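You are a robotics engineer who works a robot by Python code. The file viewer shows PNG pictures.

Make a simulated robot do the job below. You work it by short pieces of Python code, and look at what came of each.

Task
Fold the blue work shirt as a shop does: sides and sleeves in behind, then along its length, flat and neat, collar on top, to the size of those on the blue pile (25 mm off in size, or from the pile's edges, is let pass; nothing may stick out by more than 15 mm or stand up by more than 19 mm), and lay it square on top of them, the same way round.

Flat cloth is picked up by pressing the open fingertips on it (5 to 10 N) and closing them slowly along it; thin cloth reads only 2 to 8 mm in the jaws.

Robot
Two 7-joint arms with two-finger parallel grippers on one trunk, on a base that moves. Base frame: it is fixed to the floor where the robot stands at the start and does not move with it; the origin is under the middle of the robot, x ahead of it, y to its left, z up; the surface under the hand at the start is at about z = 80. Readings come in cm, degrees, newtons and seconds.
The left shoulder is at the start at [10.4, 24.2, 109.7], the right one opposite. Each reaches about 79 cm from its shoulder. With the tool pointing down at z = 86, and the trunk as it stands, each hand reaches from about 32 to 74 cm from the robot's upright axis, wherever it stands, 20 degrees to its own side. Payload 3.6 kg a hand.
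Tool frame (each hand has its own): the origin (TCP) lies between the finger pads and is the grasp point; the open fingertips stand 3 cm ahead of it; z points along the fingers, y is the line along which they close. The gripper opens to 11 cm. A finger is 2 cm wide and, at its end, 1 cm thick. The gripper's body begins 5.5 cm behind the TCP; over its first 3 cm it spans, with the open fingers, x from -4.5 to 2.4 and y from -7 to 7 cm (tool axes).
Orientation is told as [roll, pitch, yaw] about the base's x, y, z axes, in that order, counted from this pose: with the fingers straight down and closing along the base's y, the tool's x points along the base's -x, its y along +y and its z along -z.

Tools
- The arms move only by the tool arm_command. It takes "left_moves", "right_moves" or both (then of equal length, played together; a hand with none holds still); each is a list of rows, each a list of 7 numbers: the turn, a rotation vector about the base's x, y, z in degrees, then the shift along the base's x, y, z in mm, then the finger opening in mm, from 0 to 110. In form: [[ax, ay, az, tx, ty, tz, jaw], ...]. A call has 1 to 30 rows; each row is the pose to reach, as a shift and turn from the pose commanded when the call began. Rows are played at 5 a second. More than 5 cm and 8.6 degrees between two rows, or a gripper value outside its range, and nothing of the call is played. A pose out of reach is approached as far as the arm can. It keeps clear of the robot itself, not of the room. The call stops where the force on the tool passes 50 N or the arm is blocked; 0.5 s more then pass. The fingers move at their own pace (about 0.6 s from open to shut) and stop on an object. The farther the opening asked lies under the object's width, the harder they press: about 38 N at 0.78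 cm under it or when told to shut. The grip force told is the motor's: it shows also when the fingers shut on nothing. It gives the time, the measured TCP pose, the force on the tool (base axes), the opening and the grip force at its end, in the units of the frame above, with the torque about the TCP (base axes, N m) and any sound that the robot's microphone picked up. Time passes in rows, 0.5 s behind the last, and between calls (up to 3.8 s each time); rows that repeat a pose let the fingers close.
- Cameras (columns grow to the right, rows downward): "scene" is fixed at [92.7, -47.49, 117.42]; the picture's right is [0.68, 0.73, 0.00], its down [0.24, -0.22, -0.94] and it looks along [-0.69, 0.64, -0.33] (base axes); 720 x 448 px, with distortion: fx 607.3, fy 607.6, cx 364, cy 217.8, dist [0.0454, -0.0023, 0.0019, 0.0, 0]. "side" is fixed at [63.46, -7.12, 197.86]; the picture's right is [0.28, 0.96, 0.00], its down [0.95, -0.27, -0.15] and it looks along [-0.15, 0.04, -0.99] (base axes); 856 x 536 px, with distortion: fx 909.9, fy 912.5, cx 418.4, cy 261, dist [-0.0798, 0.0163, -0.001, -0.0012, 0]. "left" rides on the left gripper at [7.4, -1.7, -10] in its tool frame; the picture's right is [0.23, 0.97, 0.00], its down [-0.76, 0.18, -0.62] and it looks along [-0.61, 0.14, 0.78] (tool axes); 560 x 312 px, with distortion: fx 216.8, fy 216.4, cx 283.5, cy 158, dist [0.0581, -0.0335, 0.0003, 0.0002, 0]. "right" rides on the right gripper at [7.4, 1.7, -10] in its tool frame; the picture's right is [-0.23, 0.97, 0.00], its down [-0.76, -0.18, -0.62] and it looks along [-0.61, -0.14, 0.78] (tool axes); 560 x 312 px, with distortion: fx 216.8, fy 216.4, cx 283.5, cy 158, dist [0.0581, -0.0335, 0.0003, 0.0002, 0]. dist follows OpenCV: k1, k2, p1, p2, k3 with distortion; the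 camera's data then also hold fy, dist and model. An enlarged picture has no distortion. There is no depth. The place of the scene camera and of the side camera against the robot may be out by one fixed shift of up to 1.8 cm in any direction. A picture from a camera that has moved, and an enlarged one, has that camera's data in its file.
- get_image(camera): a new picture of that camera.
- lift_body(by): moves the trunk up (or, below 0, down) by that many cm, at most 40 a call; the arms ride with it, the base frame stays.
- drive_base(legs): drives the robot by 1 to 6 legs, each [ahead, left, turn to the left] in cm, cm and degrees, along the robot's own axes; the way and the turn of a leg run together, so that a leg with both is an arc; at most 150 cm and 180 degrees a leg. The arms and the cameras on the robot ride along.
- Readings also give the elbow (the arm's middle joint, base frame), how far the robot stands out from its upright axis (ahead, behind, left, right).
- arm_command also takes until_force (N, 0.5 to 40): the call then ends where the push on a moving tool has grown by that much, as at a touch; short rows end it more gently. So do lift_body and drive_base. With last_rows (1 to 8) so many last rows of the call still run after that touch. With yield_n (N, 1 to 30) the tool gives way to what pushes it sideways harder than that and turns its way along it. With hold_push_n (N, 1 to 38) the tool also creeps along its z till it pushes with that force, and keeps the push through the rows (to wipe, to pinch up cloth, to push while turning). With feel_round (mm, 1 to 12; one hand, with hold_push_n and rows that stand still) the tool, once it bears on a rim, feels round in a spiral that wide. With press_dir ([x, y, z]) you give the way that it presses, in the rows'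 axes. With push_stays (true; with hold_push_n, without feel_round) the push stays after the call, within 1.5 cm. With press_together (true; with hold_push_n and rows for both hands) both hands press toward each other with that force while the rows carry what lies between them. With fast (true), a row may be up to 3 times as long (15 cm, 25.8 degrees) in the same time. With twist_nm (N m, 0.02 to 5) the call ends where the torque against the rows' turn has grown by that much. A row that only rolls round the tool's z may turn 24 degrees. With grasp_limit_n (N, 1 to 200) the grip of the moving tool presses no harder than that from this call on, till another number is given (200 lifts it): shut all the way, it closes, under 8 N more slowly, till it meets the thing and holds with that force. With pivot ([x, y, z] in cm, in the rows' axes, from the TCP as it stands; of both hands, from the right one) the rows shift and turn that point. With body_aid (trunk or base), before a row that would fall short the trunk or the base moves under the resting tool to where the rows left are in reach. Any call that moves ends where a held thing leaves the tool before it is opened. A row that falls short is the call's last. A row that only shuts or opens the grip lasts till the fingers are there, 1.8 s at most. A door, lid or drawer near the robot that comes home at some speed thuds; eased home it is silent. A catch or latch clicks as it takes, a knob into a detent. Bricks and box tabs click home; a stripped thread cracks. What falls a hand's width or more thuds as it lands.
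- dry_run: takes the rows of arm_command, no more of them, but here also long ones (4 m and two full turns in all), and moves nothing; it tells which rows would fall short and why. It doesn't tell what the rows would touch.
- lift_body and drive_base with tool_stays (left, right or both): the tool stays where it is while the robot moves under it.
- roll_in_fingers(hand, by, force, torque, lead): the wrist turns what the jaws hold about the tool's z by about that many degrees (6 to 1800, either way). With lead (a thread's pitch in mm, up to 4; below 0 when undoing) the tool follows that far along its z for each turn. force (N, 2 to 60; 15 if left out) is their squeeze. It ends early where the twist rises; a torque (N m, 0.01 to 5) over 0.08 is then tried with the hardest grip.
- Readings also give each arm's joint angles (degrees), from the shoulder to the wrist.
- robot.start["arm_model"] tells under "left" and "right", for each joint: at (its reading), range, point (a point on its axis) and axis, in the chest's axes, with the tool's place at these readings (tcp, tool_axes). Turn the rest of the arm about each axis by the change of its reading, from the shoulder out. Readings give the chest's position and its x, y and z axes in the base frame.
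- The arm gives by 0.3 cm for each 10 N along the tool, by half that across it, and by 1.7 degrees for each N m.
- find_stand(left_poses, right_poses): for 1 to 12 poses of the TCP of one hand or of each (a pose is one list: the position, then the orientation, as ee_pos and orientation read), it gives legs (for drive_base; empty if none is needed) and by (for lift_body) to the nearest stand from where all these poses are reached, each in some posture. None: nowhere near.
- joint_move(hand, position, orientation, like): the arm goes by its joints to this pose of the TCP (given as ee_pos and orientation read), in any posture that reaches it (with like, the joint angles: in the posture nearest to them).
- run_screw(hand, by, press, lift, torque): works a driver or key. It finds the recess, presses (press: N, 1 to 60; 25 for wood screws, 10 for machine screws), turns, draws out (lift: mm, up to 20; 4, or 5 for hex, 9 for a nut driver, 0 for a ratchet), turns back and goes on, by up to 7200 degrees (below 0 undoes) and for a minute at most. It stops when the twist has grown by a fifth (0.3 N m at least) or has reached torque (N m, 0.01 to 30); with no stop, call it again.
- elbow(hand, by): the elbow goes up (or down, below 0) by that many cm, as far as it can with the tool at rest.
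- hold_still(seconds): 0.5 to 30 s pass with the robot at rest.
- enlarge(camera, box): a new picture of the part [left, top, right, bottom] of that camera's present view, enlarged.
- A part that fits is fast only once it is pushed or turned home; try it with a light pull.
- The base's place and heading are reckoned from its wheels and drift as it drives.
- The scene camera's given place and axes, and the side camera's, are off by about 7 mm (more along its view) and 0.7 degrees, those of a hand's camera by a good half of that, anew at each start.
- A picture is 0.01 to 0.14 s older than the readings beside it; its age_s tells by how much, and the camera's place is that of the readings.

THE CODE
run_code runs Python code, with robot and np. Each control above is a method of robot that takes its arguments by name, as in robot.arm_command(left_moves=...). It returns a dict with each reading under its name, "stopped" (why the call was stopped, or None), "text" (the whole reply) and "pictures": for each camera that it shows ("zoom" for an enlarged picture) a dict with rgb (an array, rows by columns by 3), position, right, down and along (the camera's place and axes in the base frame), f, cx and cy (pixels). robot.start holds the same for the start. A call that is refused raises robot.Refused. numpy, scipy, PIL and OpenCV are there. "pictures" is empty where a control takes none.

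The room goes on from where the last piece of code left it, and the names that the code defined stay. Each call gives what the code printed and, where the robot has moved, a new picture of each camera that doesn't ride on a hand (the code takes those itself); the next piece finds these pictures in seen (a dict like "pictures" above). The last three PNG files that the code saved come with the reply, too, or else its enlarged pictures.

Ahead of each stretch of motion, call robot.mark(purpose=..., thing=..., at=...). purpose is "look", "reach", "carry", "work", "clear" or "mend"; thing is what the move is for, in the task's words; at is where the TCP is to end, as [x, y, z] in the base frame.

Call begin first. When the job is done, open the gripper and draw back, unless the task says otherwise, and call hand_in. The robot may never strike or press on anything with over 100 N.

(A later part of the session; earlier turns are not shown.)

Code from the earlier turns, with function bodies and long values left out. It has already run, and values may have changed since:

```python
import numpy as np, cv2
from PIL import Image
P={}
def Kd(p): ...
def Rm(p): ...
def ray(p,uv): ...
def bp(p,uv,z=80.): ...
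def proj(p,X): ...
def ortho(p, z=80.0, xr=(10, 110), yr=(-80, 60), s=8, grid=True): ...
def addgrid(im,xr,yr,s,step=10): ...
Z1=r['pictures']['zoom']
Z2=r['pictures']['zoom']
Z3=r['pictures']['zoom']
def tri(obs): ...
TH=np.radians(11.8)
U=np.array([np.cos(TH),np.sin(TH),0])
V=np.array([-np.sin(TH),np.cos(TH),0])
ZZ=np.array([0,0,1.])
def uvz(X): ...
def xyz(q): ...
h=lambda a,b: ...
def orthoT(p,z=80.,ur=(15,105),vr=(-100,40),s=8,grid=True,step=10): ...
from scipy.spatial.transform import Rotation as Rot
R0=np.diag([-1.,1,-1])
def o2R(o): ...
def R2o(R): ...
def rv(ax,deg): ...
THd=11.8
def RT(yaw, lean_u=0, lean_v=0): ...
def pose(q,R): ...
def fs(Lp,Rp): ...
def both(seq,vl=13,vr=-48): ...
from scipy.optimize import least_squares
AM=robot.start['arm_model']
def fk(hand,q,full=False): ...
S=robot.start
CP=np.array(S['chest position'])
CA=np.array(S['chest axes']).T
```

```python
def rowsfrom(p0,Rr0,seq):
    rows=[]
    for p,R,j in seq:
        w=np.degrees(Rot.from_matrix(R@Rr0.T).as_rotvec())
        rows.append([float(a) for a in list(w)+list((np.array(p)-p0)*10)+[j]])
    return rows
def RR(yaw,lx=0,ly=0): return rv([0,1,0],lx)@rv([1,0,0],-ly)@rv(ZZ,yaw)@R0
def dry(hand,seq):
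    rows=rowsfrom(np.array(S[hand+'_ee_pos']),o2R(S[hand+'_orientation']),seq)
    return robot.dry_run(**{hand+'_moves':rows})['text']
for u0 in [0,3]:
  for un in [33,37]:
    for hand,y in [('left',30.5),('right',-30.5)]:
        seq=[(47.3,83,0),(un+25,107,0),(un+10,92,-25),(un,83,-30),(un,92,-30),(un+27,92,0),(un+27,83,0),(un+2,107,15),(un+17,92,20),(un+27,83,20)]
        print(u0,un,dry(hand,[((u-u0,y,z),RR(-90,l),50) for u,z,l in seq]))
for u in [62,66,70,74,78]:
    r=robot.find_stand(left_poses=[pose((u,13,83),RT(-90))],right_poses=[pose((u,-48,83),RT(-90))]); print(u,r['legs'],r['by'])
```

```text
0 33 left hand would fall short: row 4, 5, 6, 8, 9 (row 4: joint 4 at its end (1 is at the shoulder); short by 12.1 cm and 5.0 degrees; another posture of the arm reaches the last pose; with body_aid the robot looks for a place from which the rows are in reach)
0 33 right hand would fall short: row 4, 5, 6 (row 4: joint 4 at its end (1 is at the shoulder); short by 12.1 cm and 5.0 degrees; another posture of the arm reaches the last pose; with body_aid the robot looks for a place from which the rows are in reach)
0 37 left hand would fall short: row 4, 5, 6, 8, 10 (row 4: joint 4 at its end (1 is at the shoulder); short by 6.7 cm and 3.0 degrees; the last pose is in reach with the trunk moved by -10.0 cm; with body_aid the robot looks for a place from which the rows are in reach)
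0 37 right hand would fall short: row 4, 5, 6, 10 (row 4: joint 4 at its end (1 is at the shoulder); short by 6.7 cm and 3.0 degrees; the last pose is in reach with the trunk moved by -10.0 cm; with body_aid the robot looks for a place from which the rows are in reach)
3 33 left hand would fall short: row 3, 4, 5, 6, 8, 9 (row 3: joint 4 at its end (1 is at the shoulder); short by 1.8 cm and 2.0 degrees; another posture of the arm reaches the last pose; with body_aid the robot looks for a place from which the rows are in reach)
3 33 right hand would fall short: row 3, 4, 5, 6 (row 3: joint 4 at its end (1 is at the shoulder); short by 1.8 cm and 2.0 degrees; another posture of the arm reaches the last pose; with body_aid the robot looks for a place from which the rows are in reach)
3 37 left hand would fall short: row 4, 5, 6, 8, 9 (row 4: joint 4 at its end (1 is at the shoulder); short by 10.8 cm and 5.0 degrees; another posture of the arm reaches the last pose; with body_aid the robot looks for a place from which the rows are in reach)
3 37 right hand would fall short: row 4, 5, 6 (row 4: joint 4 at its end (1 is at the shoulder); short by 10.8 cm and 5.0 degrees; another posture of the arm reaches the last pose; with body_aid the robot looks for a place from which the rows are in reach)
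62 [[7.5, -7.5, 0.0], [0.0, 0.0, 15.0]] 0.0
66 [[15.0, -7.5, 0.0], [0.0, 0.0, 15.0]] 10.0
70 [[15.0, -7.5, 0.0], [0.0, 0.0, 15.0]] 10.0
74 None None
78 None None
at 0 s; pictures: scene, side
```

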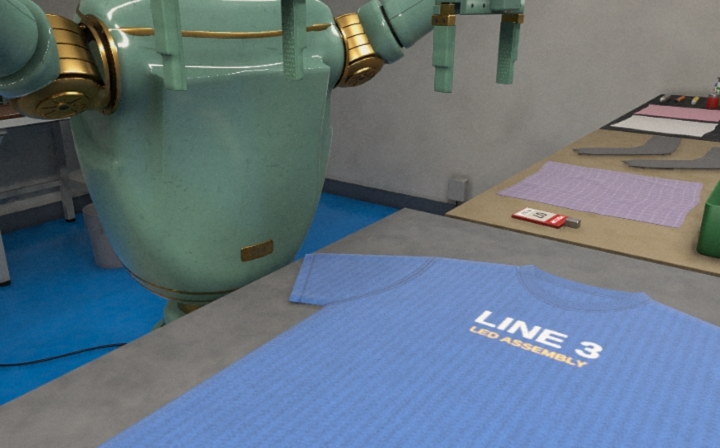

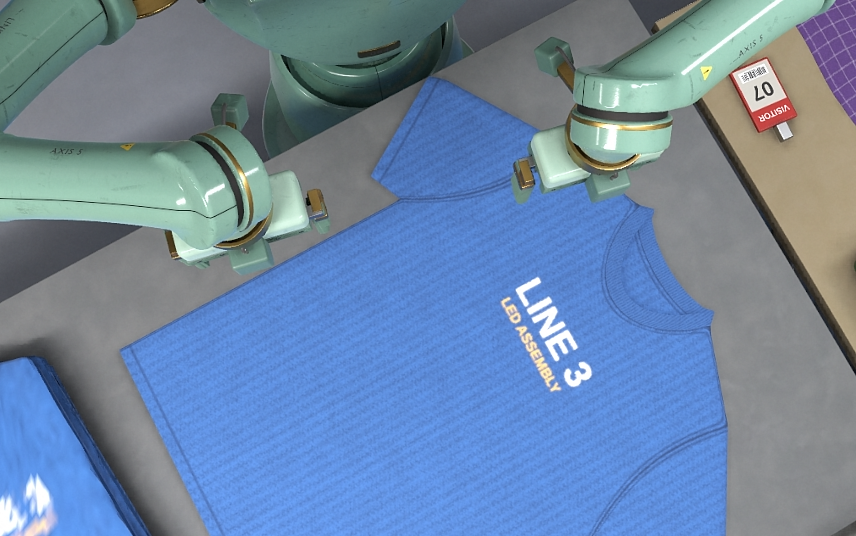

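```python
print('cable',uvz(bp(P['scene'],[(0,365),(60,355),(125,345)],0)))
print('bin',uvz(bp(P['scene'],[(110,268),(5,285),(70,220)],0)))
for j4 in [2,60,120,135,144]:
    q=list(AM['left']['at']); q[3]=j4; pts=fk('left',q,True)[2]; print(j4,np.linalg.norm(pts[5]-pts[1]))
for u0 in [-6,-9]:
    for hand,y in [('left',31.5),('right',-31.5)]:
        seq=[(47.3,90,0),(47.3,83,0),(54,95,-10),(60,108,-20),(45,92,-25),(36.5,83,-30),(31,90,-20),(40,95,0)]
        print(u0,dry(hand,[((u-u0,y,z),RR(-90,l),50) for u,z,l in seq]))
for u0 in [2,4]:
    for hand,y in [('left',31.5),('right',-31.5)]:
        seq=[(47,92,0),(62,90,0),(62,83,0),(50,96,10),(37,108,20),(50,95,20),(61,83,25),(65,88,15)]
        print(u0,dry(hand,[((u-u0,y,z),RR(-90,l),50) for u,z,l in seq]))
for l in [0,10,20]:
    r=robot.find_stand(left_poses=[pose((64,-62,88),RT(-83,l))],right_poses=[pose((66,-80,88),RT(-83,l))]); print(l,r['legs'],r['by'])
```

```text
cable [[-127.71   12.71    0.  ]
 [-116.93   27.56    0.  ]
 [-103.98   44.48    0.  ]]
bin [[-170.88   82.17    0.  ]
 [-191.99   45.25    0.  ]
 [-251.2   109.47    0.  ]]
2 60.09792589661121
60 54.893537705324476
120 35.11214295812041
135 28.434879199519756
144 24.194350339990077
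-6 left hand would fall short: row 7 (row 7: joint 4 at its end (1 is at the shoulder); short by 6.2 cm and 8.0 degrees; another posture of the arm reaches the last pose; with body_aid the robot looks for a place from which the rows are in reach)
-6 right hand would fall short: row 7 (row 7: joint 4 at its end (1 is at the shoulder); short by 6.2 cm and 8.0 degrees; another posture of the arm reaches the last pose; with body_aid the robot looks for a place from which the rows are in reach)
-9 every row is in reach
-9 every row is in reach
2 left hand would fall short: row 5, 6 (row 5: joint 3, 5 at its end (1 is at the shoulder); short by 7.7 cm and 5.0 degrees; another posture of the arm reaches the last pose; with body_aid the robot looks for a place from which the rows are in reach)
2 every row is in reach
4 left hand would fall short: row 5, 6 (row 5: joint 1, 3, 5 at its end (1 is at the shoulder); short by 7.7 cm and 5.0 degrees; another posture of the arm reaches the last pose; with body_aid the robot looks for a place from which the rows are in reach)
4 every row is in reach
0 [[30.0, -75.0, 0.0], [0.0, 0.0, 15.0]] 10.0
10 [[30.0, -75.0, 0.0], [0.0, 0.0, 15.0]] 10.0
20 [[30.0, -75.0, 0.0], [0.0, 0.0, 15.0]] 10.0
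at 0 s; pictures: scene, side
```

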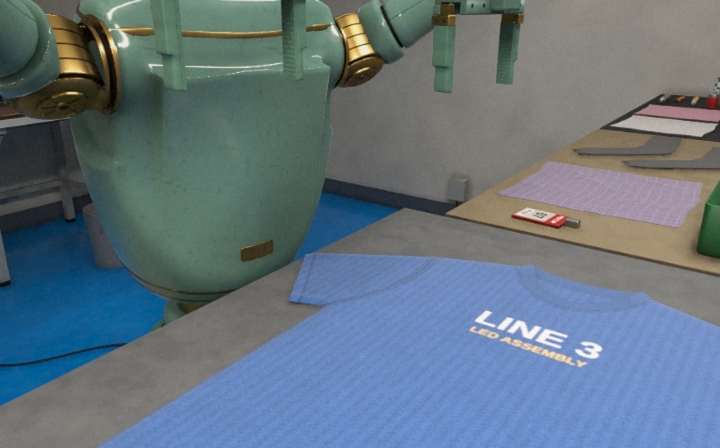

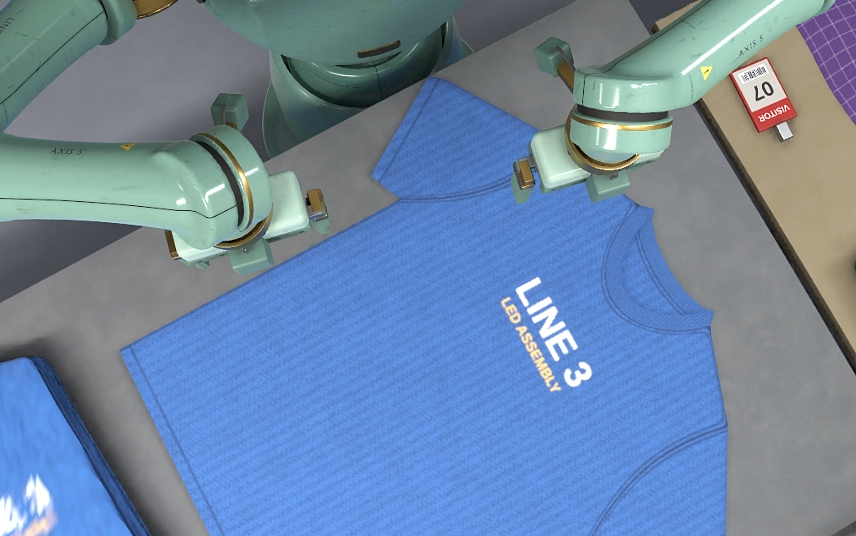

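```python
def chest(by):
    pit=np.radians(max(0,13.6-1.36*by)); 
    return np.array([36.2*np.sin(pit),0,110.14+by]), rv([0,1,0],np.degrees(pit))
def ik(hand,p,R,q0,ch,w=0.02):
    cp,ca=ch; pt=ca.T@(np.array(p)-cp); Rt=ca.T@R
    rg=np.array(AM[hand]['range']); mid=rg.mean(1); half=(rg[:,1]-rg[:,0])/2
    def f(q):
        a,B=fk(hand,q)
        return np.r_[(a-pt)*3,Rot.from_matrix(B@Rt.T).as_rotvec()*100,0.5*((q-mid)/half)**4,w*0.1*(q-q0)]
    s=least_squares(f,np.clip(q0,rg[:,0]+.5,rg[:,1]-.5),bounds=(rg[:,0],rg[:,1]),max_nfev=60)
    return s.x,np.linalg.norm(s.fun[:6])/3,np.min(np.minimum(s.x-rg[:,0],rg[:,1]-s.x))
rng=np.random.default_rng(0)
def branches(hand,p,R,ch,n=25):
    rg=np.array(AM[hand]['range']); out=[]
    for i in range(n):
        q0=np.array(AM[hand]['at']); q0[4:]=rng.uniform(rg[4:,0],rg[4:,1]); q0[:4]+=rng.normal(0,20,4)
        q,e,m=ik(hand,p,R,q0,ch,0.0)
        if e<0.2 and not any(np.abs(q-o).max()<25 for o in out): out.append(q)
    return out
for hand,y in [('left',31.5),('right',-31.5)]:
    for q in branches(hand,(56,y,83),RR(-90),chest(0),14):
        print(hand,q.round(), fk(hand,q,True)[2][3].round())
```

```text
left [ 101.   51. -100.   89. -119.   93.  101.] [23. 47.  4.]
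left [  88.   51.  -81.   89.  113. -105.  -20.] [24. 47. -0.]
left [ 63. -21.  41.  89.  69. 152. -16.] [ 30.  15. -12.]
left [ 55.  31. -22.  89. 152. 160.  40.] [ 26.  39. -14.]
right [ 102.   51. -101.   89. -119.   92.  -79.] [ 23. -47.   4.]
right [ 104.   51. -104.   89.  117.  -90.  155.] [ 23. -47.   5.]
right [  55.   31.  -23.   89.  155.  158. -137.] [ 26. -39. -13.]
at 0 s; pictures: none, as the robot has not moved
```

```python
def trace(hand,q,seq,ch):
    for (x,y,z,yaw,lx,ly) in seq:
        q,e,m=ik(hand,(x,y,z),RR(yaw,lx,ly),q,ch)
        print('  ',(x,y,z,yaw,lx,ly),q.round(),'err %.1f margin %.0f'%(e,m))
    return q
for by,ua,ub in [(0,-9,3),(10,0,11)]:
    print('=== by',by)
    ch=chest(by)
    for hand,sg,q in [('left',1,[88,51,-81,89,113,-105,-20]),('right',-1,[102,51,-101,89,-119,92,-79])]:
        y=31.5*sg
        seq=[(47.3-ua,y,83,-90,0,0),(60-ua,y,108,-90,-20,0),(36.5-ua,y,83,-90,-30,0),(62-ub,y,83,-90,0,0),(37-ub,y,108,-90,0,0),(50-ub,y,95,-90,15,0),(61-ub,y,83,-90,25,0)]
        u3=(58 if sg>0 else 39)-ub
        seq+=[(u3,10*sg,90,-45,0,0),(u3,0,83,0,0,0),(48-ub+6*sg,7*sg,105,45,0,0),(40,10*sg,122,90,0,0),(32-ub+5,10*sg,122,90,0,0),(48-ub,10*sg,105,90,20,0),(64-ub,10*sg,88,90,25,0)]
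        print(hand); trace(hand,np.array(q,float),seq,ch)
```

```text
=== by 0
left
   (56.3, 31.5, 83, -90, 0, 0) [  88.   51.  -81.   88.  113. -105.  -20.] err 0.0 margin 51
   (69, 31.5, 108, -90, -20, 0) [ 113.   35.  -74.   59.  116. -115.  -29.] err 0.0 margin 48
   (45.5, 31.5, 83, -90, -30, 0) [ 71.  78. -79. 135.  65. -78.  -2.] err 0.0 margin 9
   (59, 31.5, 83, -90, 0, 0) [  87.   46.  -78.   80.  113. -107.  -23.] err 0.0 margin 51
   (34, 31.5, 108, -90, 0, 0) [ 170.   72. -126.  132.  164. -123.    9.] err 1.3 margin 0
   (47, 31.5, 95, -90, 15, 0) [ 121.   57. -106.  102.  150. -121.   -5.] err 0.0 margin 14
   (58, 31.5, 83, -90, 25, 0) [  94.   31.  -90.   50.  143. -132.  -22.] err 0.0 margin 21
   (55, 10, 90, -45, 0, 0) [ 103.   25.  -90.   89.  124. -109.   54.] err 0.0 margin 40
   (55, 0, 83, 0, 0, 0) [  93.    8.  -89.   74.  113. -105.  100.] err 0.0 margin 31
   (51, 7, 105, 45, 0, 0) [ 132.   21. -102.   91.  151. -107.  146.] err 0.0 margin 13
   (40, 10, 122, 90, 0, 0) [ 170.   28. -122.  108.  164.  -90.  172.] err 10.0 margin 0
   (34, 10, 122, 90, 0, 0) [ 170.   32. -120.  115.  164.  -87.  172.] err 12.4 margin 0
   (45, 10, 105, 90, 20, 0) [ 143.   25. -123.  102.  164.  -91.  172.] err 5.9 margin 0
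   (61, 10, 88, 90, 25, 0) [  98.   -8.  -77.   12.  141. -144.  167.] err 0.2 margin 5
right
   (56.3, -31.5, 83, -90, 0, 0) [ 102.   51. -101.   88. -118.   92.  -80.] err 0.0 margin 46
   (69, -31.5, 108, -90, -20, 0) [ 126.   36. -100.   59. -115.  100.  -98.] err 0.0 margin 44
   (45.5, -31.5, 83, -90, -30, 0) [  88.   78.  -96.  135. -158.   75.  -42.] err 0.0 margin 6
   (59, -31.5, 83, -90, 0, 0) [ 101.   46. -100.   80. -118.   93.  -84.] err 0.0 margin 46
   (34, -31.5, 108, -90, 0, 0) [ 139.   76.  -89.  131. -114.  142.  -84.] err 0.0 margin 13
   (47, -31.5, 95, -90, 15, 0) [ 120.   58. -105.  102. -113.  122.  -88.] err 0.0 margin 42
   (58, -31.5, 83, -90, 25, 0) [ 102.   30. -110.   50. -111.  120. -114.] err 0.0 margin 37
   (36, -10, 90, -45, 0, 0) [ 112.   33. -100.  133. -118.   97.  -65.] err 0.0 margin 11
   (36, 0, 83, 0, 0, 0) [ 108.   10. -109.  118. -120.   86.  -97.] err 0.0 margin 26
   (39, -7, 105, 45, 0, 0) [ 134.   27.  -94.  117.  -95.  105. -170.] err 0.0 margin 2
   (40, -10, 122, 90, 0, 0) [ 135.   23.  -64.  130.  -90.  112. -172.] err 21.2 margin 0
   (34, -10, 122, 90, 0, 0) [ 126.   15.  -46.  130.  -90.  129. -172.] err 17.0 margin 0
   (45, -10, 105, 90, 20, 0) [ 131.   26.  -99.  133.  -90.   81. -172.] err 21.5 margin 0
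   (61, -10, 88, 90, 25, 0) [ 134.    7. -147.  114.  -95.   30. -172.] err 26.0 margin 0
=== by 10
left
   (47.3, 31.5, 83, -90, 0, 0) [ 61.  47. -78.  81.  99. -92. -28.] err 0.0 margin 63
   (60, 31.5, 108, -90, -20, 0) [  87.   41.  -72.   70.  105. -104.  -30.] err 0.0 margin 59
   (36.5, 31.5, 83, -90, -30, 0) [ 38.  71. -76. 124.  44. -68.  -1.] err 0.0 margin 20
   (51, 31.5, 83, -90, 0, 0) [ 58.  39. -68.  69.  97. -98. -34.] err 0.0 margin 62
   (26, 31.5, 108, -90, 0, 0) [ 105.   81.  -89.  140.  146. -122.   12.] err 0.0 margin 4
   (39, 31.5, 95, -90, 15, 0) [  83.   57.  -93.  100.  132. -114.  -10.] err 0.0 margin 32
   (50, 31.5, 83, -90, 25, 0) [  67.   17.  -70.   23.  114. -123.  -43.] err 0.0 margin 21
   (47, 10, 90, -45, 0, 0) [  72.   23.  -84.   84.  107. -106.   49.] err 0.0 margin 46
   (47, 0, 83, 0, 0, 0) [ 65.   3. -84.  63.  96. -99.  90.] err 0.0 margin 26
   (43, 7, 105, 45, 0, 0) [ 107.   21. -106.   96.  134.  -96.  144.] err 0.0 margin 28
   (40, 10, 122, 90, 0, 0) [ 142.   21. -124.   96.  164.  -93.  172.] err 1.9 margin 0
   (26, 10, 122, 90, 0, 0) [ 162.   26. -130.  127.  164.  -72.  172.] err 5.1 margin 0
   (37, 10, 105, 90, 20, 0) [ 121.   19. -126.   97.  163.  -89.  172.] err 0.0 margin 0
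   (53, 10, 88, 90, 25, 0) [  77.   -8. -102.   11.  147. -120.  150.] err 2.0 margin 9
right
   (47.3, -31.5, 83, -90, 0, 0) [  75.   47. -102.   81. -119.   79.  -76.] err 0.0 margin 45
   (60, -31.5, 108, -90, -20, 0) [ 102.   41. -100.   70. -116.   87.  -86.] err 0.0 margin 47
   (36.5, -31.5, 83, -90, -30, 0) [  63.   72. -102.  122. -164.   60.  -33.] err 2.0 margin 0
   (51, -31.5, 83, -90, 0, 0) [  75.   41.  -99.   69. -117.   81.  -83.] err 0.0 margin 47
   (26, -31.5, 108, -90, 0, 0) [ 105.   81.  -89.  140. -118.  122.  -72.] err 0.0 margin 4
   (39, -31.5, 95, -90, 15, 0) [  90.   57. -102.  100. -117.  108.  -82.] err 0.0 margin 44
   (50, -31.5, 83, -90, 25, 0) [  73.   18. -105.   23. -113.  113. -123.] err 0.0 margin 21
   (28, -10, 90, -45, 0, 0) [  86.   31. -110.  128. -133.   89.  -61.] err 0.0 margin 16
   (28, 0, 83, 0, 0, 0) [  81.    8. -116.  108. -131.   80.  -97.] err 0.0 margin 31
   (31, -7, 105, 45, 0, 0) [ 114.   25. -107.  123. -100.   88. -159.] err 0.0 margin 13
   (40, -10, 122, 90, 0, 0) [ 149.   18. -128.  133.  -90.   51. -172.] err 20.1 margin 0
   (26, -10, 122, 90, 0, 0) [ 121.   24.  -75.  140.  -90.  102. -172.] err 13.2 margin 0
   (37, -10, 105, 90, 20, 0) [ 130.   13. -136.  133.  -90.   42. -172.] err 17.9 margin 0
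   (53, -10, 88, 90, 25, 0) [ 108.    7. -147.  105. -102.   32. -172.] err 24.2 margin 0
at 0 s; pictures: none, as the robot has not moved
```

```python
def show(r):
    global ST
    ST=r
    print('stopped',r['stopped'],'clock',r.get('clock'))
    for hd in ['left','right']:
        R=o2R(r[hd+'_orientation'])
        print(hd,'uvz',uvz(r[hd+'_ee_pos']),'ori',r[hd+'_orientation'],'F',uvz(r[hd+'_contact_force']),'gap',r[hd+'_finger_gap'],'grip',r[hd+'_grip_force'],'q',np.round(r[hd+'_joint angles']))
    if 'robot x, y, heading' in r:
        b=r['robot x, y, heading']; print('base',uvz([b[0],b[1],0])[:2],b[2],'chest',r.get('chest position'))
robot.mark(purpose='reach',thing='blue work shirt',at=[float(a) for a in xyz((47.3,14,83))])
r=robot.lift_body(by=10); show(r)
r=robot.drive_base(legs=[[-2.0,-17.8,11.8]]); show(r); print(r['text'])
P1={c:robot.get_image(camera=c)['pictures'][c] for c in ['left','right','side']}
Image.fromarray(P1['right']['rgb']).resize((1120,624),Image.LANCZOS).save('a.png')
```

```text
stopped None clock 1.8
left uvz [ 47.99   4.1  120.65] ori [-0.3, 0.1, 0.4] F [-0.22 -0.06  0.5 ] gap 11.0 grip 0.1 q [ 138.   30. -109.   94.  160. -110.   95.]
right uvz [ 39.16 -26.66 123.12] ori [-0.1, 0.2, 0.2] F [-0.24 -0.15  0.2 ] gap 11.0 grip 0.0 q [ 137.   38. -100.   99. -101.  124. -163.]
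base [-0.14 -0.  ] 0.0 chest [5.0, -0.01, 120.08]
stopped None clock 3.9
left uvz [ 42.18  -4.46 120.78] ori [-0.3, 0.1, 12.2] F [ 0.02 -0.41 -0.7 ] gap 11.0 grip 0.0 q [ 138.   30. -109.   94.  161. -111.   95.]
right uvz [ 39.74 -36.37 123.21] ori [-0.1, 0.3, 12.0] F [0.  0.  0.2] gap 11.0 grip 0.1 q [ 137.   38. -100.   99. -101.  124. -163.]
base [ -4.17 -17.91] 11.8 chest [4.73, -17.63, 120.1]
clock: 3.9
left_ee_pos: [42.2, 4.26, 120.78]
left_orientation: [-0.3, 0.1, 12.2]
left_contact_force: [0.1, -0.4, -0.7]
left_wrist_torque: [0.05, 0.02, 0.0]
left_finger_gap: 11.0
left_grip_force: 0.0
left_joint angles: [138.4, 29.7, -109.0, 94.1, 160.7, -110.6, 95.0]
left_elbow: [20.8, 23.81, 137.7]
right_ee_pos: [46.34, -27.47, 123.21]
right_orientation: [-0.1, 0.3, 12.0]
right_contact_force: [0.0, 0.0, 0.2]
right_wrist_torque: [-0.01, 0.0, 0.0]
right_finger_gap: 11.0
right_grip_force: 0.1
right_joint angles: [136.7, 38.3, -100.4, 98.7, -101.0, 124.0, -163.2]
right_elbow: [35.31, -53.4, 136.0]
trunk travel left (down, up): [-31.4, 44.9]
robot x, y, heading: [-0.42, -18.38, 11.8]
stands out: [51.0, 29.0, 44.0, 48.0]
chest position: [4.73, -17.63, 120.1]
chest axes: [[0.9701, 0.2014, -0.1353], [-0.2032, 0.9791, 0.0006], [0.1326, 0.027, 0.9908]]
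at 4 s; pictures: scene, side, a.png
```

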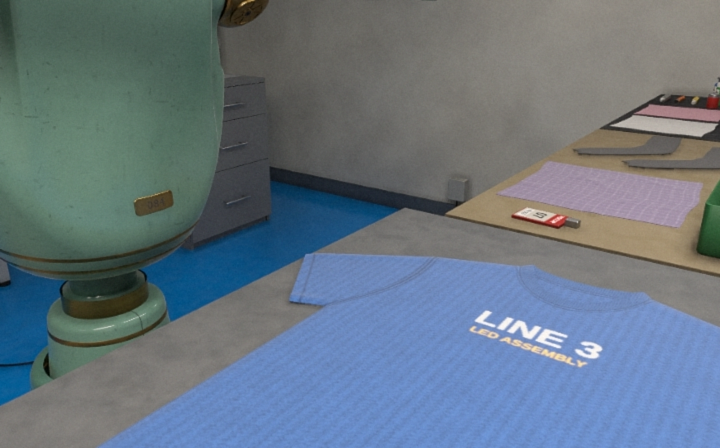

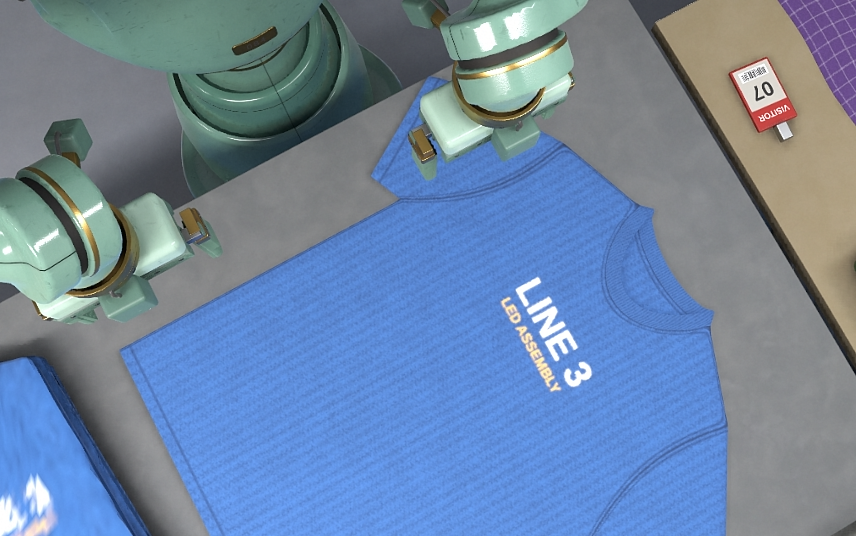

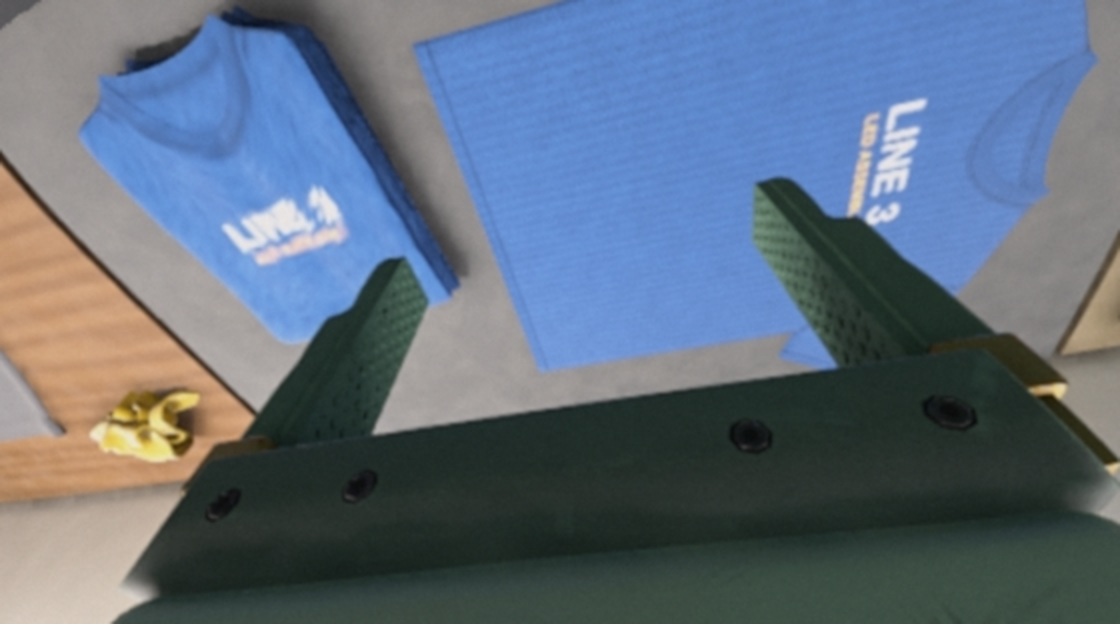

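```python
r=robot.enlarge(camera='right',box=[20,0,300,190]); Z4=r['pictures']['zoom']
Image.fromarray(Z4['rgb']).resize((1120,624),Image.LANCZOS).save('a.png')
Image.fromarray(orthoT(Z4,z=84.5,ur=(20,75),vr=(-100,-45),s=14,step=5)).save('b.png')
Image.fromarray(orthoT(P1['right'],z=80,ur=(20,110),vr=(-105,30),s=8,step=5)).save('c.png')
```

```text
at 4 s; pictures: a.png, b.png, c.png
```

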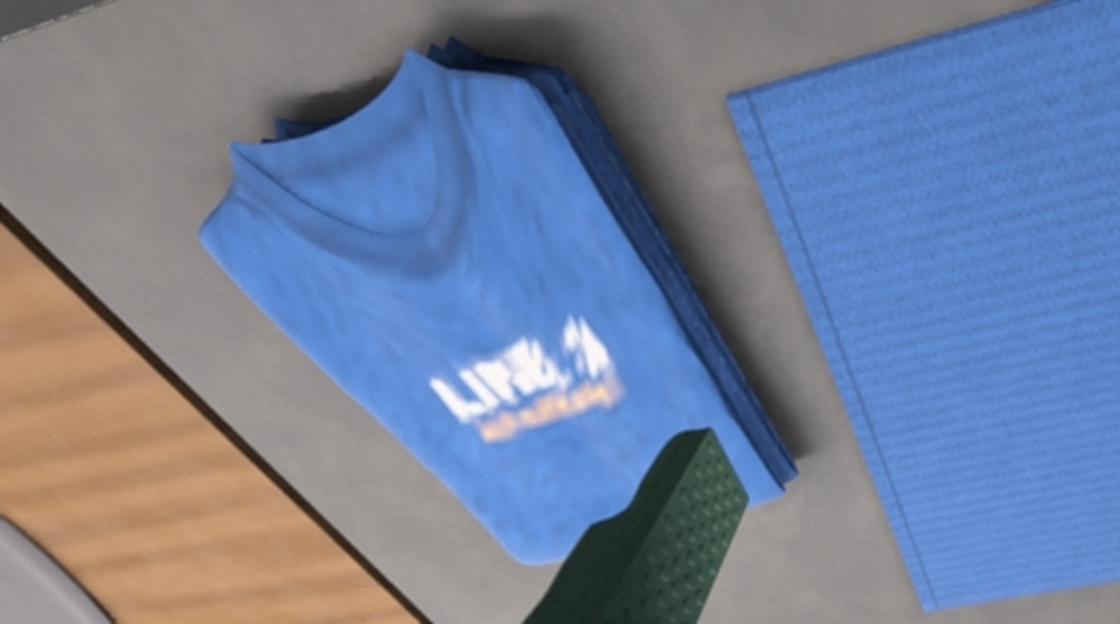

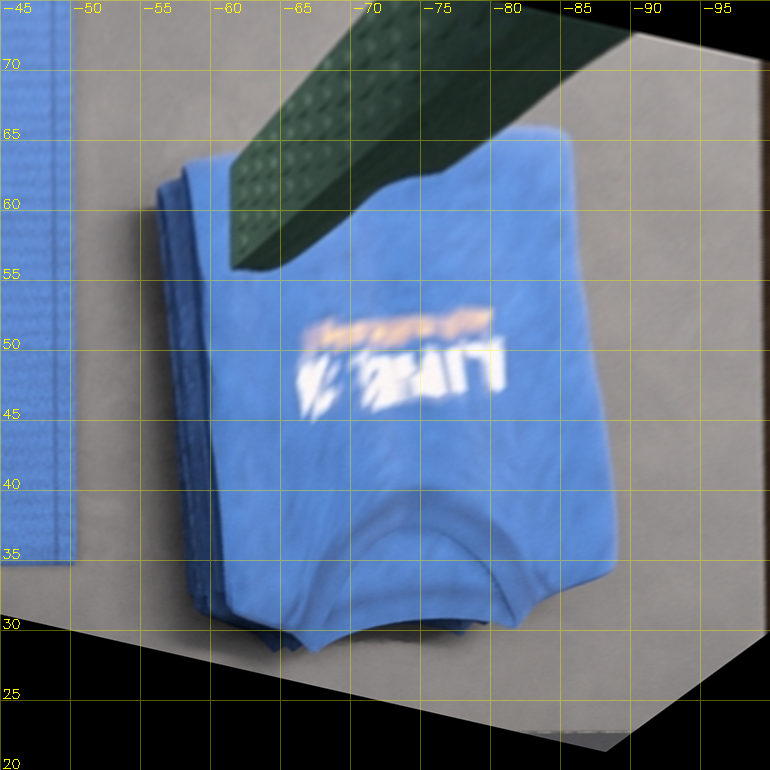

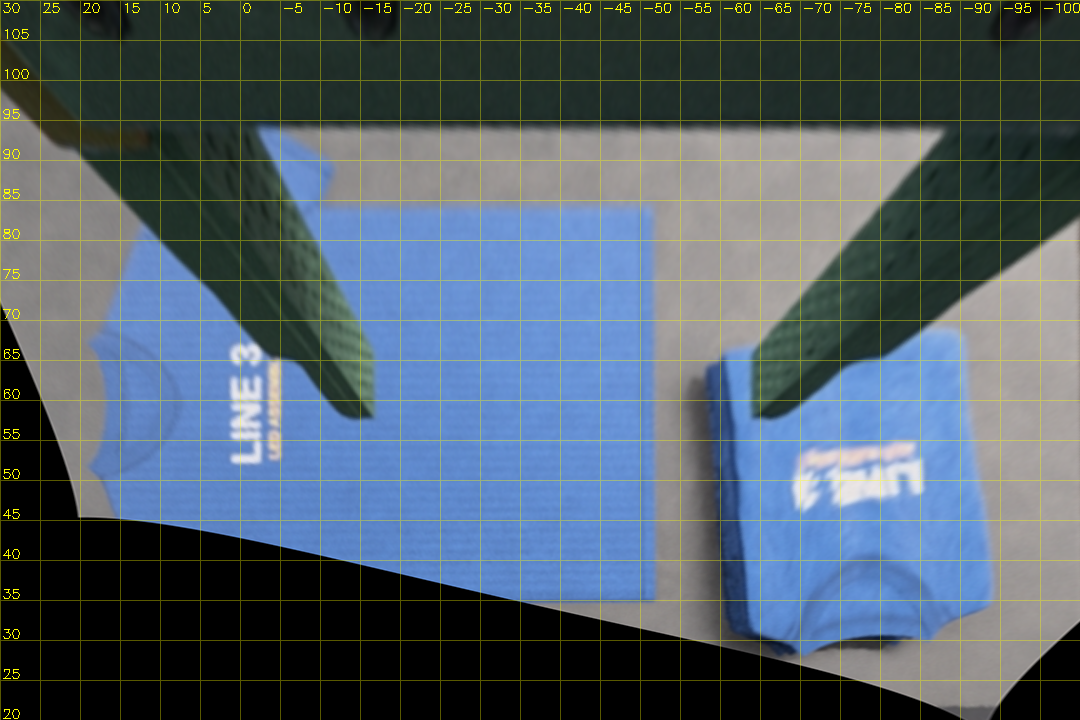

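```python
for n,o in [('tip1',[(Z3,h(511,132)),(Z4,h(410,49))]),('tip2',[(Z3,h(282,352)),(Z4,h(232,142))]),('hem',[(Z1,(355,53)),(Z4,h(727,96))]),('bot tip',[(Z3,h(606,73)),(Z4,h(452,36))])]:
    X,e=tri(o); print(n,uvz(X),e)
from scipy.spatial.transform import Slerp
from scipy.interpolate import PchipInterpolator
CMD={}
def sync(r=None):
    r=r or ST
    for hd in ['left','right']:
        CMD[hd]=(np.array(r[hd+'_ee_pos'],float),o2R(r[hd+'_orientation']))
sync()
def go(L=None,R=None,dryonly=False,**kw):
    # L,R: lists of (uvz, Rmat, jaw)
    a={}
    for hd,seq in [('left',L),('right',R)]:
        if seq is not None: a[hd+'_moves']=rowsfrom(CMD[hd][0],CMD[hd][1],[(xyz(q),Rm_,j) for q,Rm_,j in seq])
    if dryonly:
        print(robot.dry_run(**a)['text']); return
    r=robot.arm_command(**a,**kw); show(r)
    if r['stopped'] or any(k in kw for k in ['until_force','hold_push_n']): 
        for hd,seq in [('left',L),('right',R)]:
            if seq is not None: CMD[hd]=(np.array(r[hd+'_ee_pos'],float),o2R(r[hd+'_orientation']))
    else:
        for hd,seq in [('left',L),('right',R)]:
            if seq is not None: CMD[hd]=(xyz(seq[-1][0]),seq[-1][1])
    return r
def line(hd,q1,R1,j0,j1,n,ease=True):
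    p0=uvz(CMD[hd][0]); sl=Slerp([0,1],Rot.from_matrix([CMD[hd][1],R1])); out=[]
    for i in range(1,n+1):
        t=i/n
        if ease: t=0.5*t+0.5*(t*t*(3-2*t))
        out.append((p0+(np.array(q1,float)-p0)*t,sl(t).as_matrix(),j0+(j1-j0)*t))
    return out
def snap(*cams):
    return {c:robot.get_image(camera=c)['pictures'][c] for c in cams}
def big(p,name,k=2):
    im=Image.fromarray(p['rgb']); im.resize((int(im.width*k),int(im.height*k)),Image.LANCZOS).save(name)
Lq=line('left',(46.5,13.5,90),RT(-90),110,50,14); Rq=line('right',(46.5,-49,90),RT(-90),110,50,14)
go(Lq,Rq,dryonly=True)
robot.mark(purpose='reach',thing='blue work shirt',at=[float(a) for a in xyz((46.5,13.5,83))])
r=go(Lq,Rq)
P2=snap('left','right','side','scene')
big(P2['left'],'a.png'); big(P2['right'],'b.png')
```

```text
tip1 [ 28.49 -68.38  82.88] [0.22, 0.22]
tip2 [ 30.25 -83.18  82.9 ] [0.22, 0.22]
hem [ 35.2  -52.09  78.71] [0.23, 0.23]
bot tip [ 28.18 -67.8   79.08] [0.21, 0.21]
every row is in reach
stopped None clock 7.2
left uvz [46.46 13.55 90.05] ori [0.0, 0.0, -78.2] F [-0.02 -0.1   0.2 ] gap 5.01 grip 0.0 q [ 84.  54. -90.  93. 110. -95. -21.]
right uvz [ 46.46 -48.97  90.03] ori [-0.2, -0.1, -77.9] F [-0.04 -0.2   0.5 ] gap 4.98 grip 0.0 q [  92.   52. -102.   94. -120.   88.  -74.]
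base [ -4.18 -17.91] 11.8 chest [4.7, -17.58, 120.1]
at 7 s; pictures: scene, side, a.png, b.png
```

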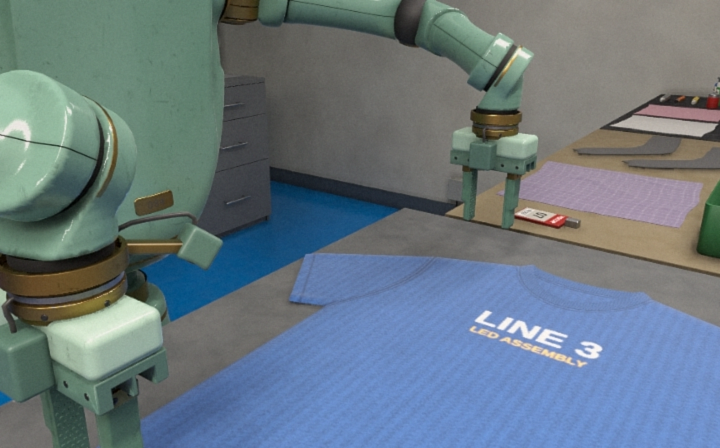

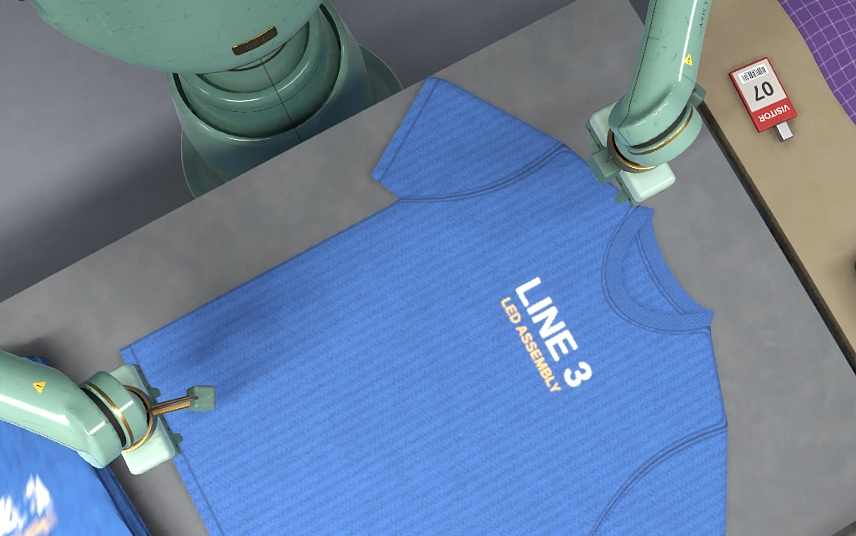

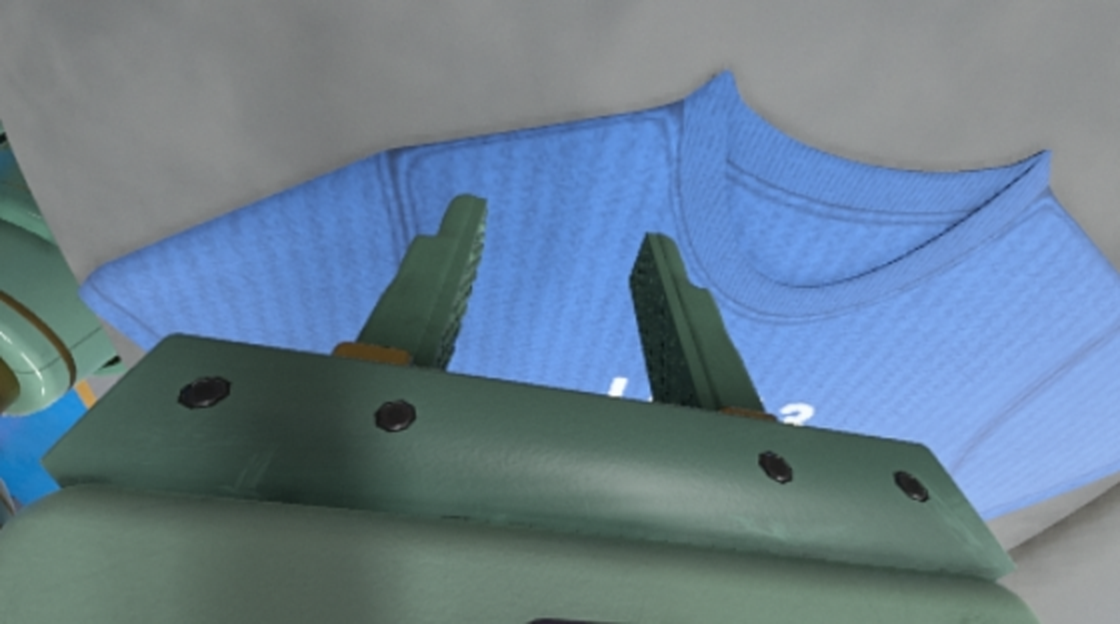

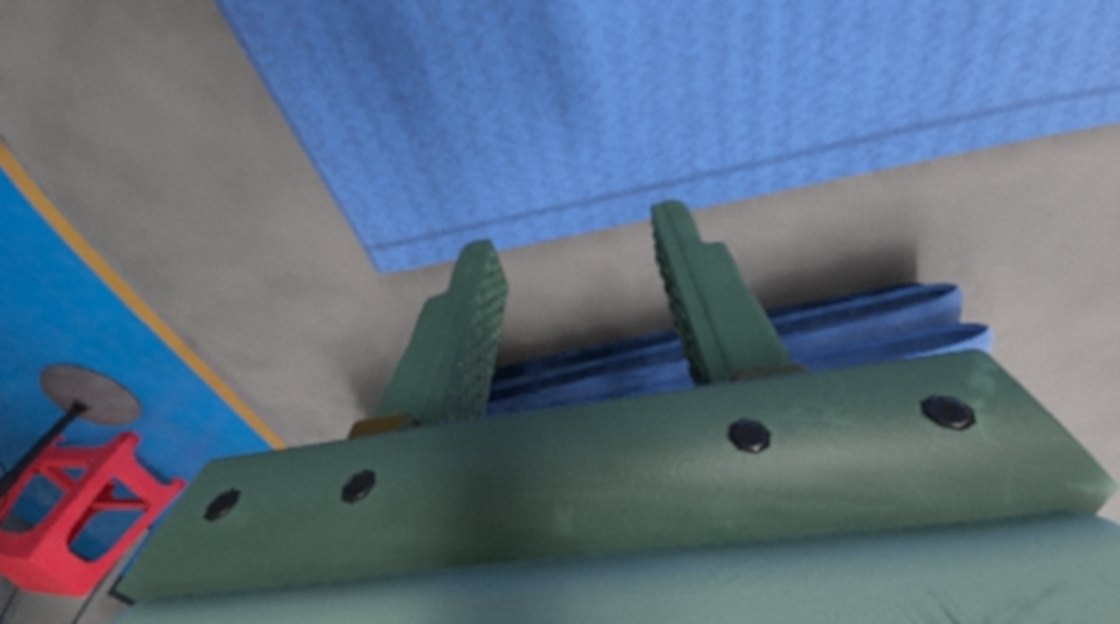

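```python
hh=lambda L:[h(*a) for a in L]
for z in [79.5,80,80.5]:
    print(z,'collar tips, shoulder',uvz(bp(P2['left'],hh([(727,69),(1050,150),(388,149)]),z))[:,:2].ravel(),' hem',uvz(bp(P2['right'],hh([(381,273),(1100,127),(220,5)]),z))[:,:2].ravel())
print('side',uvz(bp(P2['side'],[(653.5,208.5),(714,311),(563,142),(120,351)],80))[:,:2].ravel())
# expected fingertip pixels
for hd in ['left','right']:
    p=np.array(ST[hd+'_ee_pos']); R=o2R(ST[hd+'_orientation'])
    pts=[p+R@np.array([x,y,3]) for y in (-2.5,2.5) for x in (1,-1)]
    print(hd,(proj(P2[hd],pts)*2+.5).round().ravel())
a=orthoT(P2['left'],z=80.2,ur=(20,80),vr=(-5,28),s=14,step=5); b=orthoT(P2['right'],z=80.2,ur=(20,80),vr=(-65,-35),s=14,step=5)
Image.fromarray(np.hstack([a,b])).save('a.png')
```

```text
79.5 collar tips, shoulder [51.83 19.16 67.7  19.55 38.16 12.63]  hem [ 35.03 -52.32  70.08 -52.16  34.93 -39.91]
80 collar tips, shoulder [51.66 19.2  67.14 19.59 38.32 12.83]  hem [ 35.35 -52.05  69.54 -51.9   35.25 -39.96]
80.5 collar tips, shoulder [51.49 19.24 66.58 19.62 38.47 13.03]  hem [ 35.67 -51.79  69.01 -51.64  35.57 -40.  ]
side [ 52.87  19.55  68.47  19.81  39.3   13.28  36.85 -51.29]
left [500. 210. 493. 262. 648. 242. 629. 289.]
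right [488. 241. 507. 289. 636. 210. 644. 262.]
at 7 s; pictures: a.png
```

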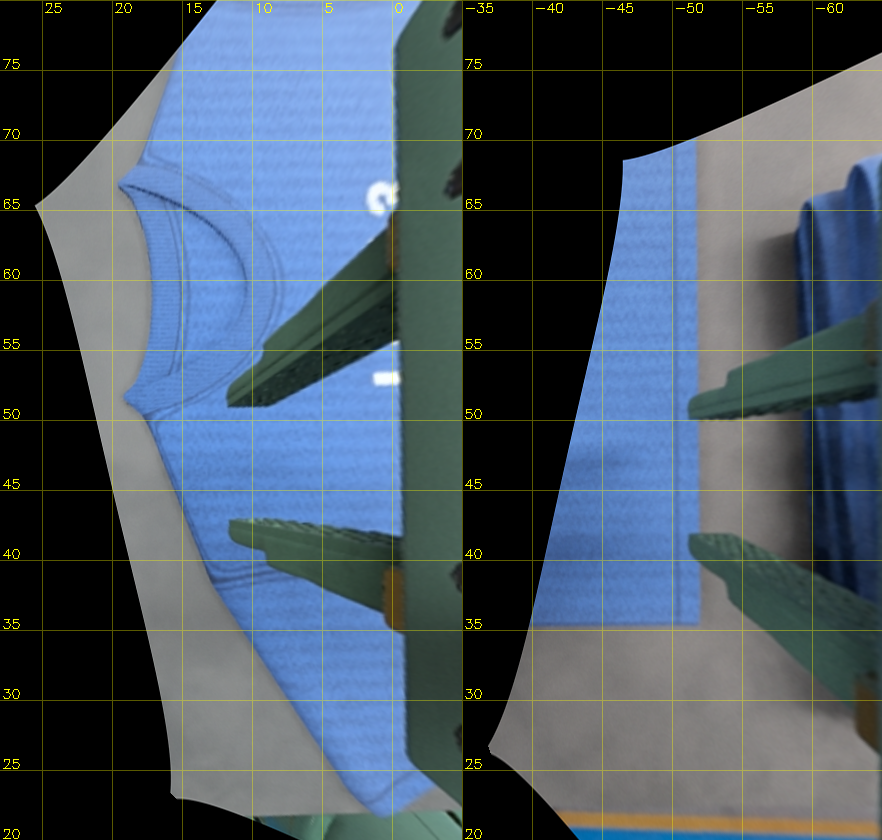

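```python
gL=np.array([45.6,12.7,84.2]); gR=np.array([45.6,-49.8,84.2])
r=go(line('left',gL,RT(-90),50,50,4),line('right',gR,RT(-90),50,50,4))
r=go([(gL,RT(-90),50)]*7,[(gR,RT(-90),50)]*7,hold_push_n=7)
print(r['text'])
```

```text
stopped None clock 8.5
left uvz [45.53 12.79 84.22] ori [0.0, 0.1, -78.2] F [-0.27  0.16 -0.1 ] gap 5.01 grip 0.0 q [ 77.  52. -91.  91. 102. -87. -23.]
right uvz [ 45.53 -49.77  84.24] ori [-0.2, 0.0, -78.4] F [-0.36 -0.23  0.4 ] gap 4.98 grip 0.1 q [  85.   52. -102.   91. -122.   80.  -71.]
base [ -4.17 -17.92] 11.8 chest [4.68, -17.56, 120.11]
stopped None clock 10.2
left uvz [45.58 12.76 82.95] ori [0.1, 0.0, -78.2] F [-1.28 -0.24  6.4 ] gap 5.01 grip 0.0 q [ 76.  51. -91.  90. 100. -85. -24.]
right uvz [ 45.59 -49.72  82.83] ori [-0.1, 0.0, -78.5] F [-0.76 -1.17  6.8 ] gap 4.98 grip 0.3 q [  83.   51. -102.   89. -122.   79.  -71.]
base [ -4.18 -17.91] 11.8 chest [4.58, -17.58, 120.15]
clock: 10.2
left_ee_pos: [42.01, 21.81, 82.95]
left_orientation: [0.1, 0.0, -78.2]
left_contact_force: [-1.2, -0.5, 6.4]
left_mean force: [-0.38, -0.12, 1.61]
left_wrist_torque: [0.01, -0.04, 0.0]
left_finger_gap: 5.01
left_grip_force: 0.0
left_joint angles: [75.6, 51.0, -91.0, 89.5, 100.4, -85.3, -24.3]
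left_elbow: [16.99, 32.5, 111.6]
right_ee_pos: [54.79, -39.35, 82.83]
right_orientation: [-0.1, 0.0, -78.5]
right_contact_force: [-0.5, -1.3, 6.8]
right_mean force: [0.14, -0.16, 1.04]
right_wrist_torque: [0.0, 0.11, 0.02]
right_finger_gap: 4.98
right_grip_force: 0.3
right_joint angles: [83.1, 50.8, -102.2, 88.7, -121.6, 78.7, -71.3]
right_elbow: [36.69, -58.51, 113.81]
left joints allow a turn about the tool's z of: [150.0, -200.0]
right joints allow a turn about the tool's z of: [270.0, -100.0]
trunk travel left (down, up): [-31.4, 44.9]
robot x, y, heading: [-0.43, -18.39, 11.8]
stands out: [55.0, 29.0, 53.0, 54.0]
chest position: [4.58, -17.58, 120.15]
chest axes: [[0.9703, 0.2016, -0.134], [-0.2034, 0.9791, -0.0001], [0.1312, 0.0274, 0.991]]
at 10 s; pictures: scene, side
```

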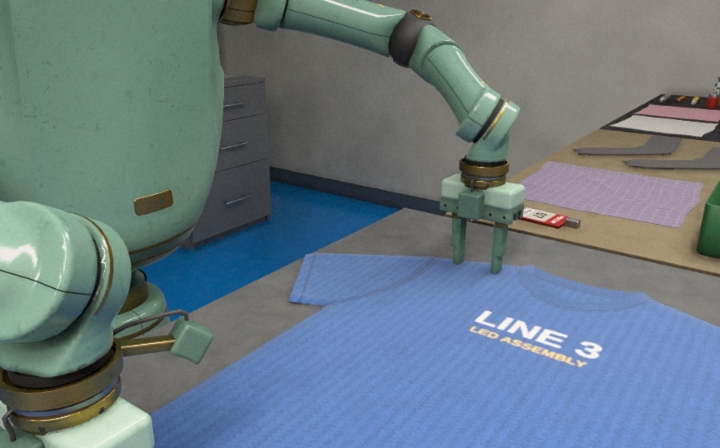

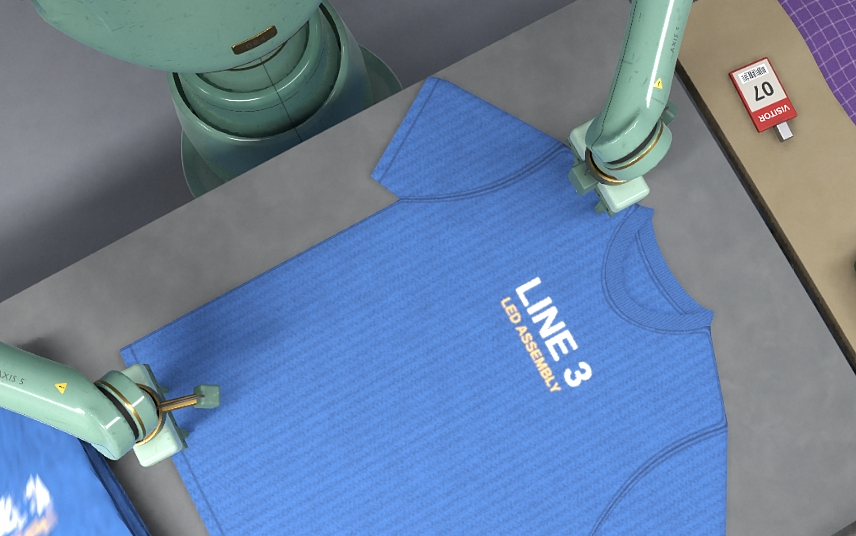

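```python
P3=snap('left','right')
robot.mark(purpose='work',thing='blue work shirt: near side and sleeve',at=[float(a) for a in xyz((45.6,12.7,83))])
def pinch(j0,n=11,push=7):
    js=list(np.linspace(j0,0,n+1)[1:])+[0]
    rows=[[0,0,0,0,0,0,float(j)] for j in js]
    r=robot.arm_command(left_moves=rows,right_moves=rows,hold_push_n=push); show(r); sync(r); return r
r=pinch(50)
P4=snap('left','right')
Image.fromarray(np.vstack([np.hstack([P3['left']['rgb'],P3['right']['rgb']]),np.hstack([P4['left']['rgb'],P4['right']['rgb']])])).save('a.png')
za=robot.enlarge(camera='left',box=[200,70,370,200])['pictures']['zoom']; zb=robot.enlarge(camera='right',box=[200,70,370,200])['pictures']['zoom']
Image.fromarray(np.hstack([za['rgb'],zb['rgb']])).save('b.png')
```

```text
stopped None clock 18.0
left uvz [45.57 12.74 82.96] ori [0.3, 0.0, -78.3] F [-0.25 -1.68  7.4 ] gap 0.53 grip 5.8 q [ 76.  51. -91.  90. 100. -85. -24.]
right uvz [ 45.6  -49.71  82.83] ori [0.2, 0.1, -78.3] F [-0.07  0.63  7.1 ] gap 0.39 grip 10.3 q [  83.   51. -102.   89. -122.   78.  -71.]
base [ -4.17 -17.92] 11.8 chest [4.61, -17.59, 120.12]
at 18 s; pictures: scene, side, a.png, b.png
```

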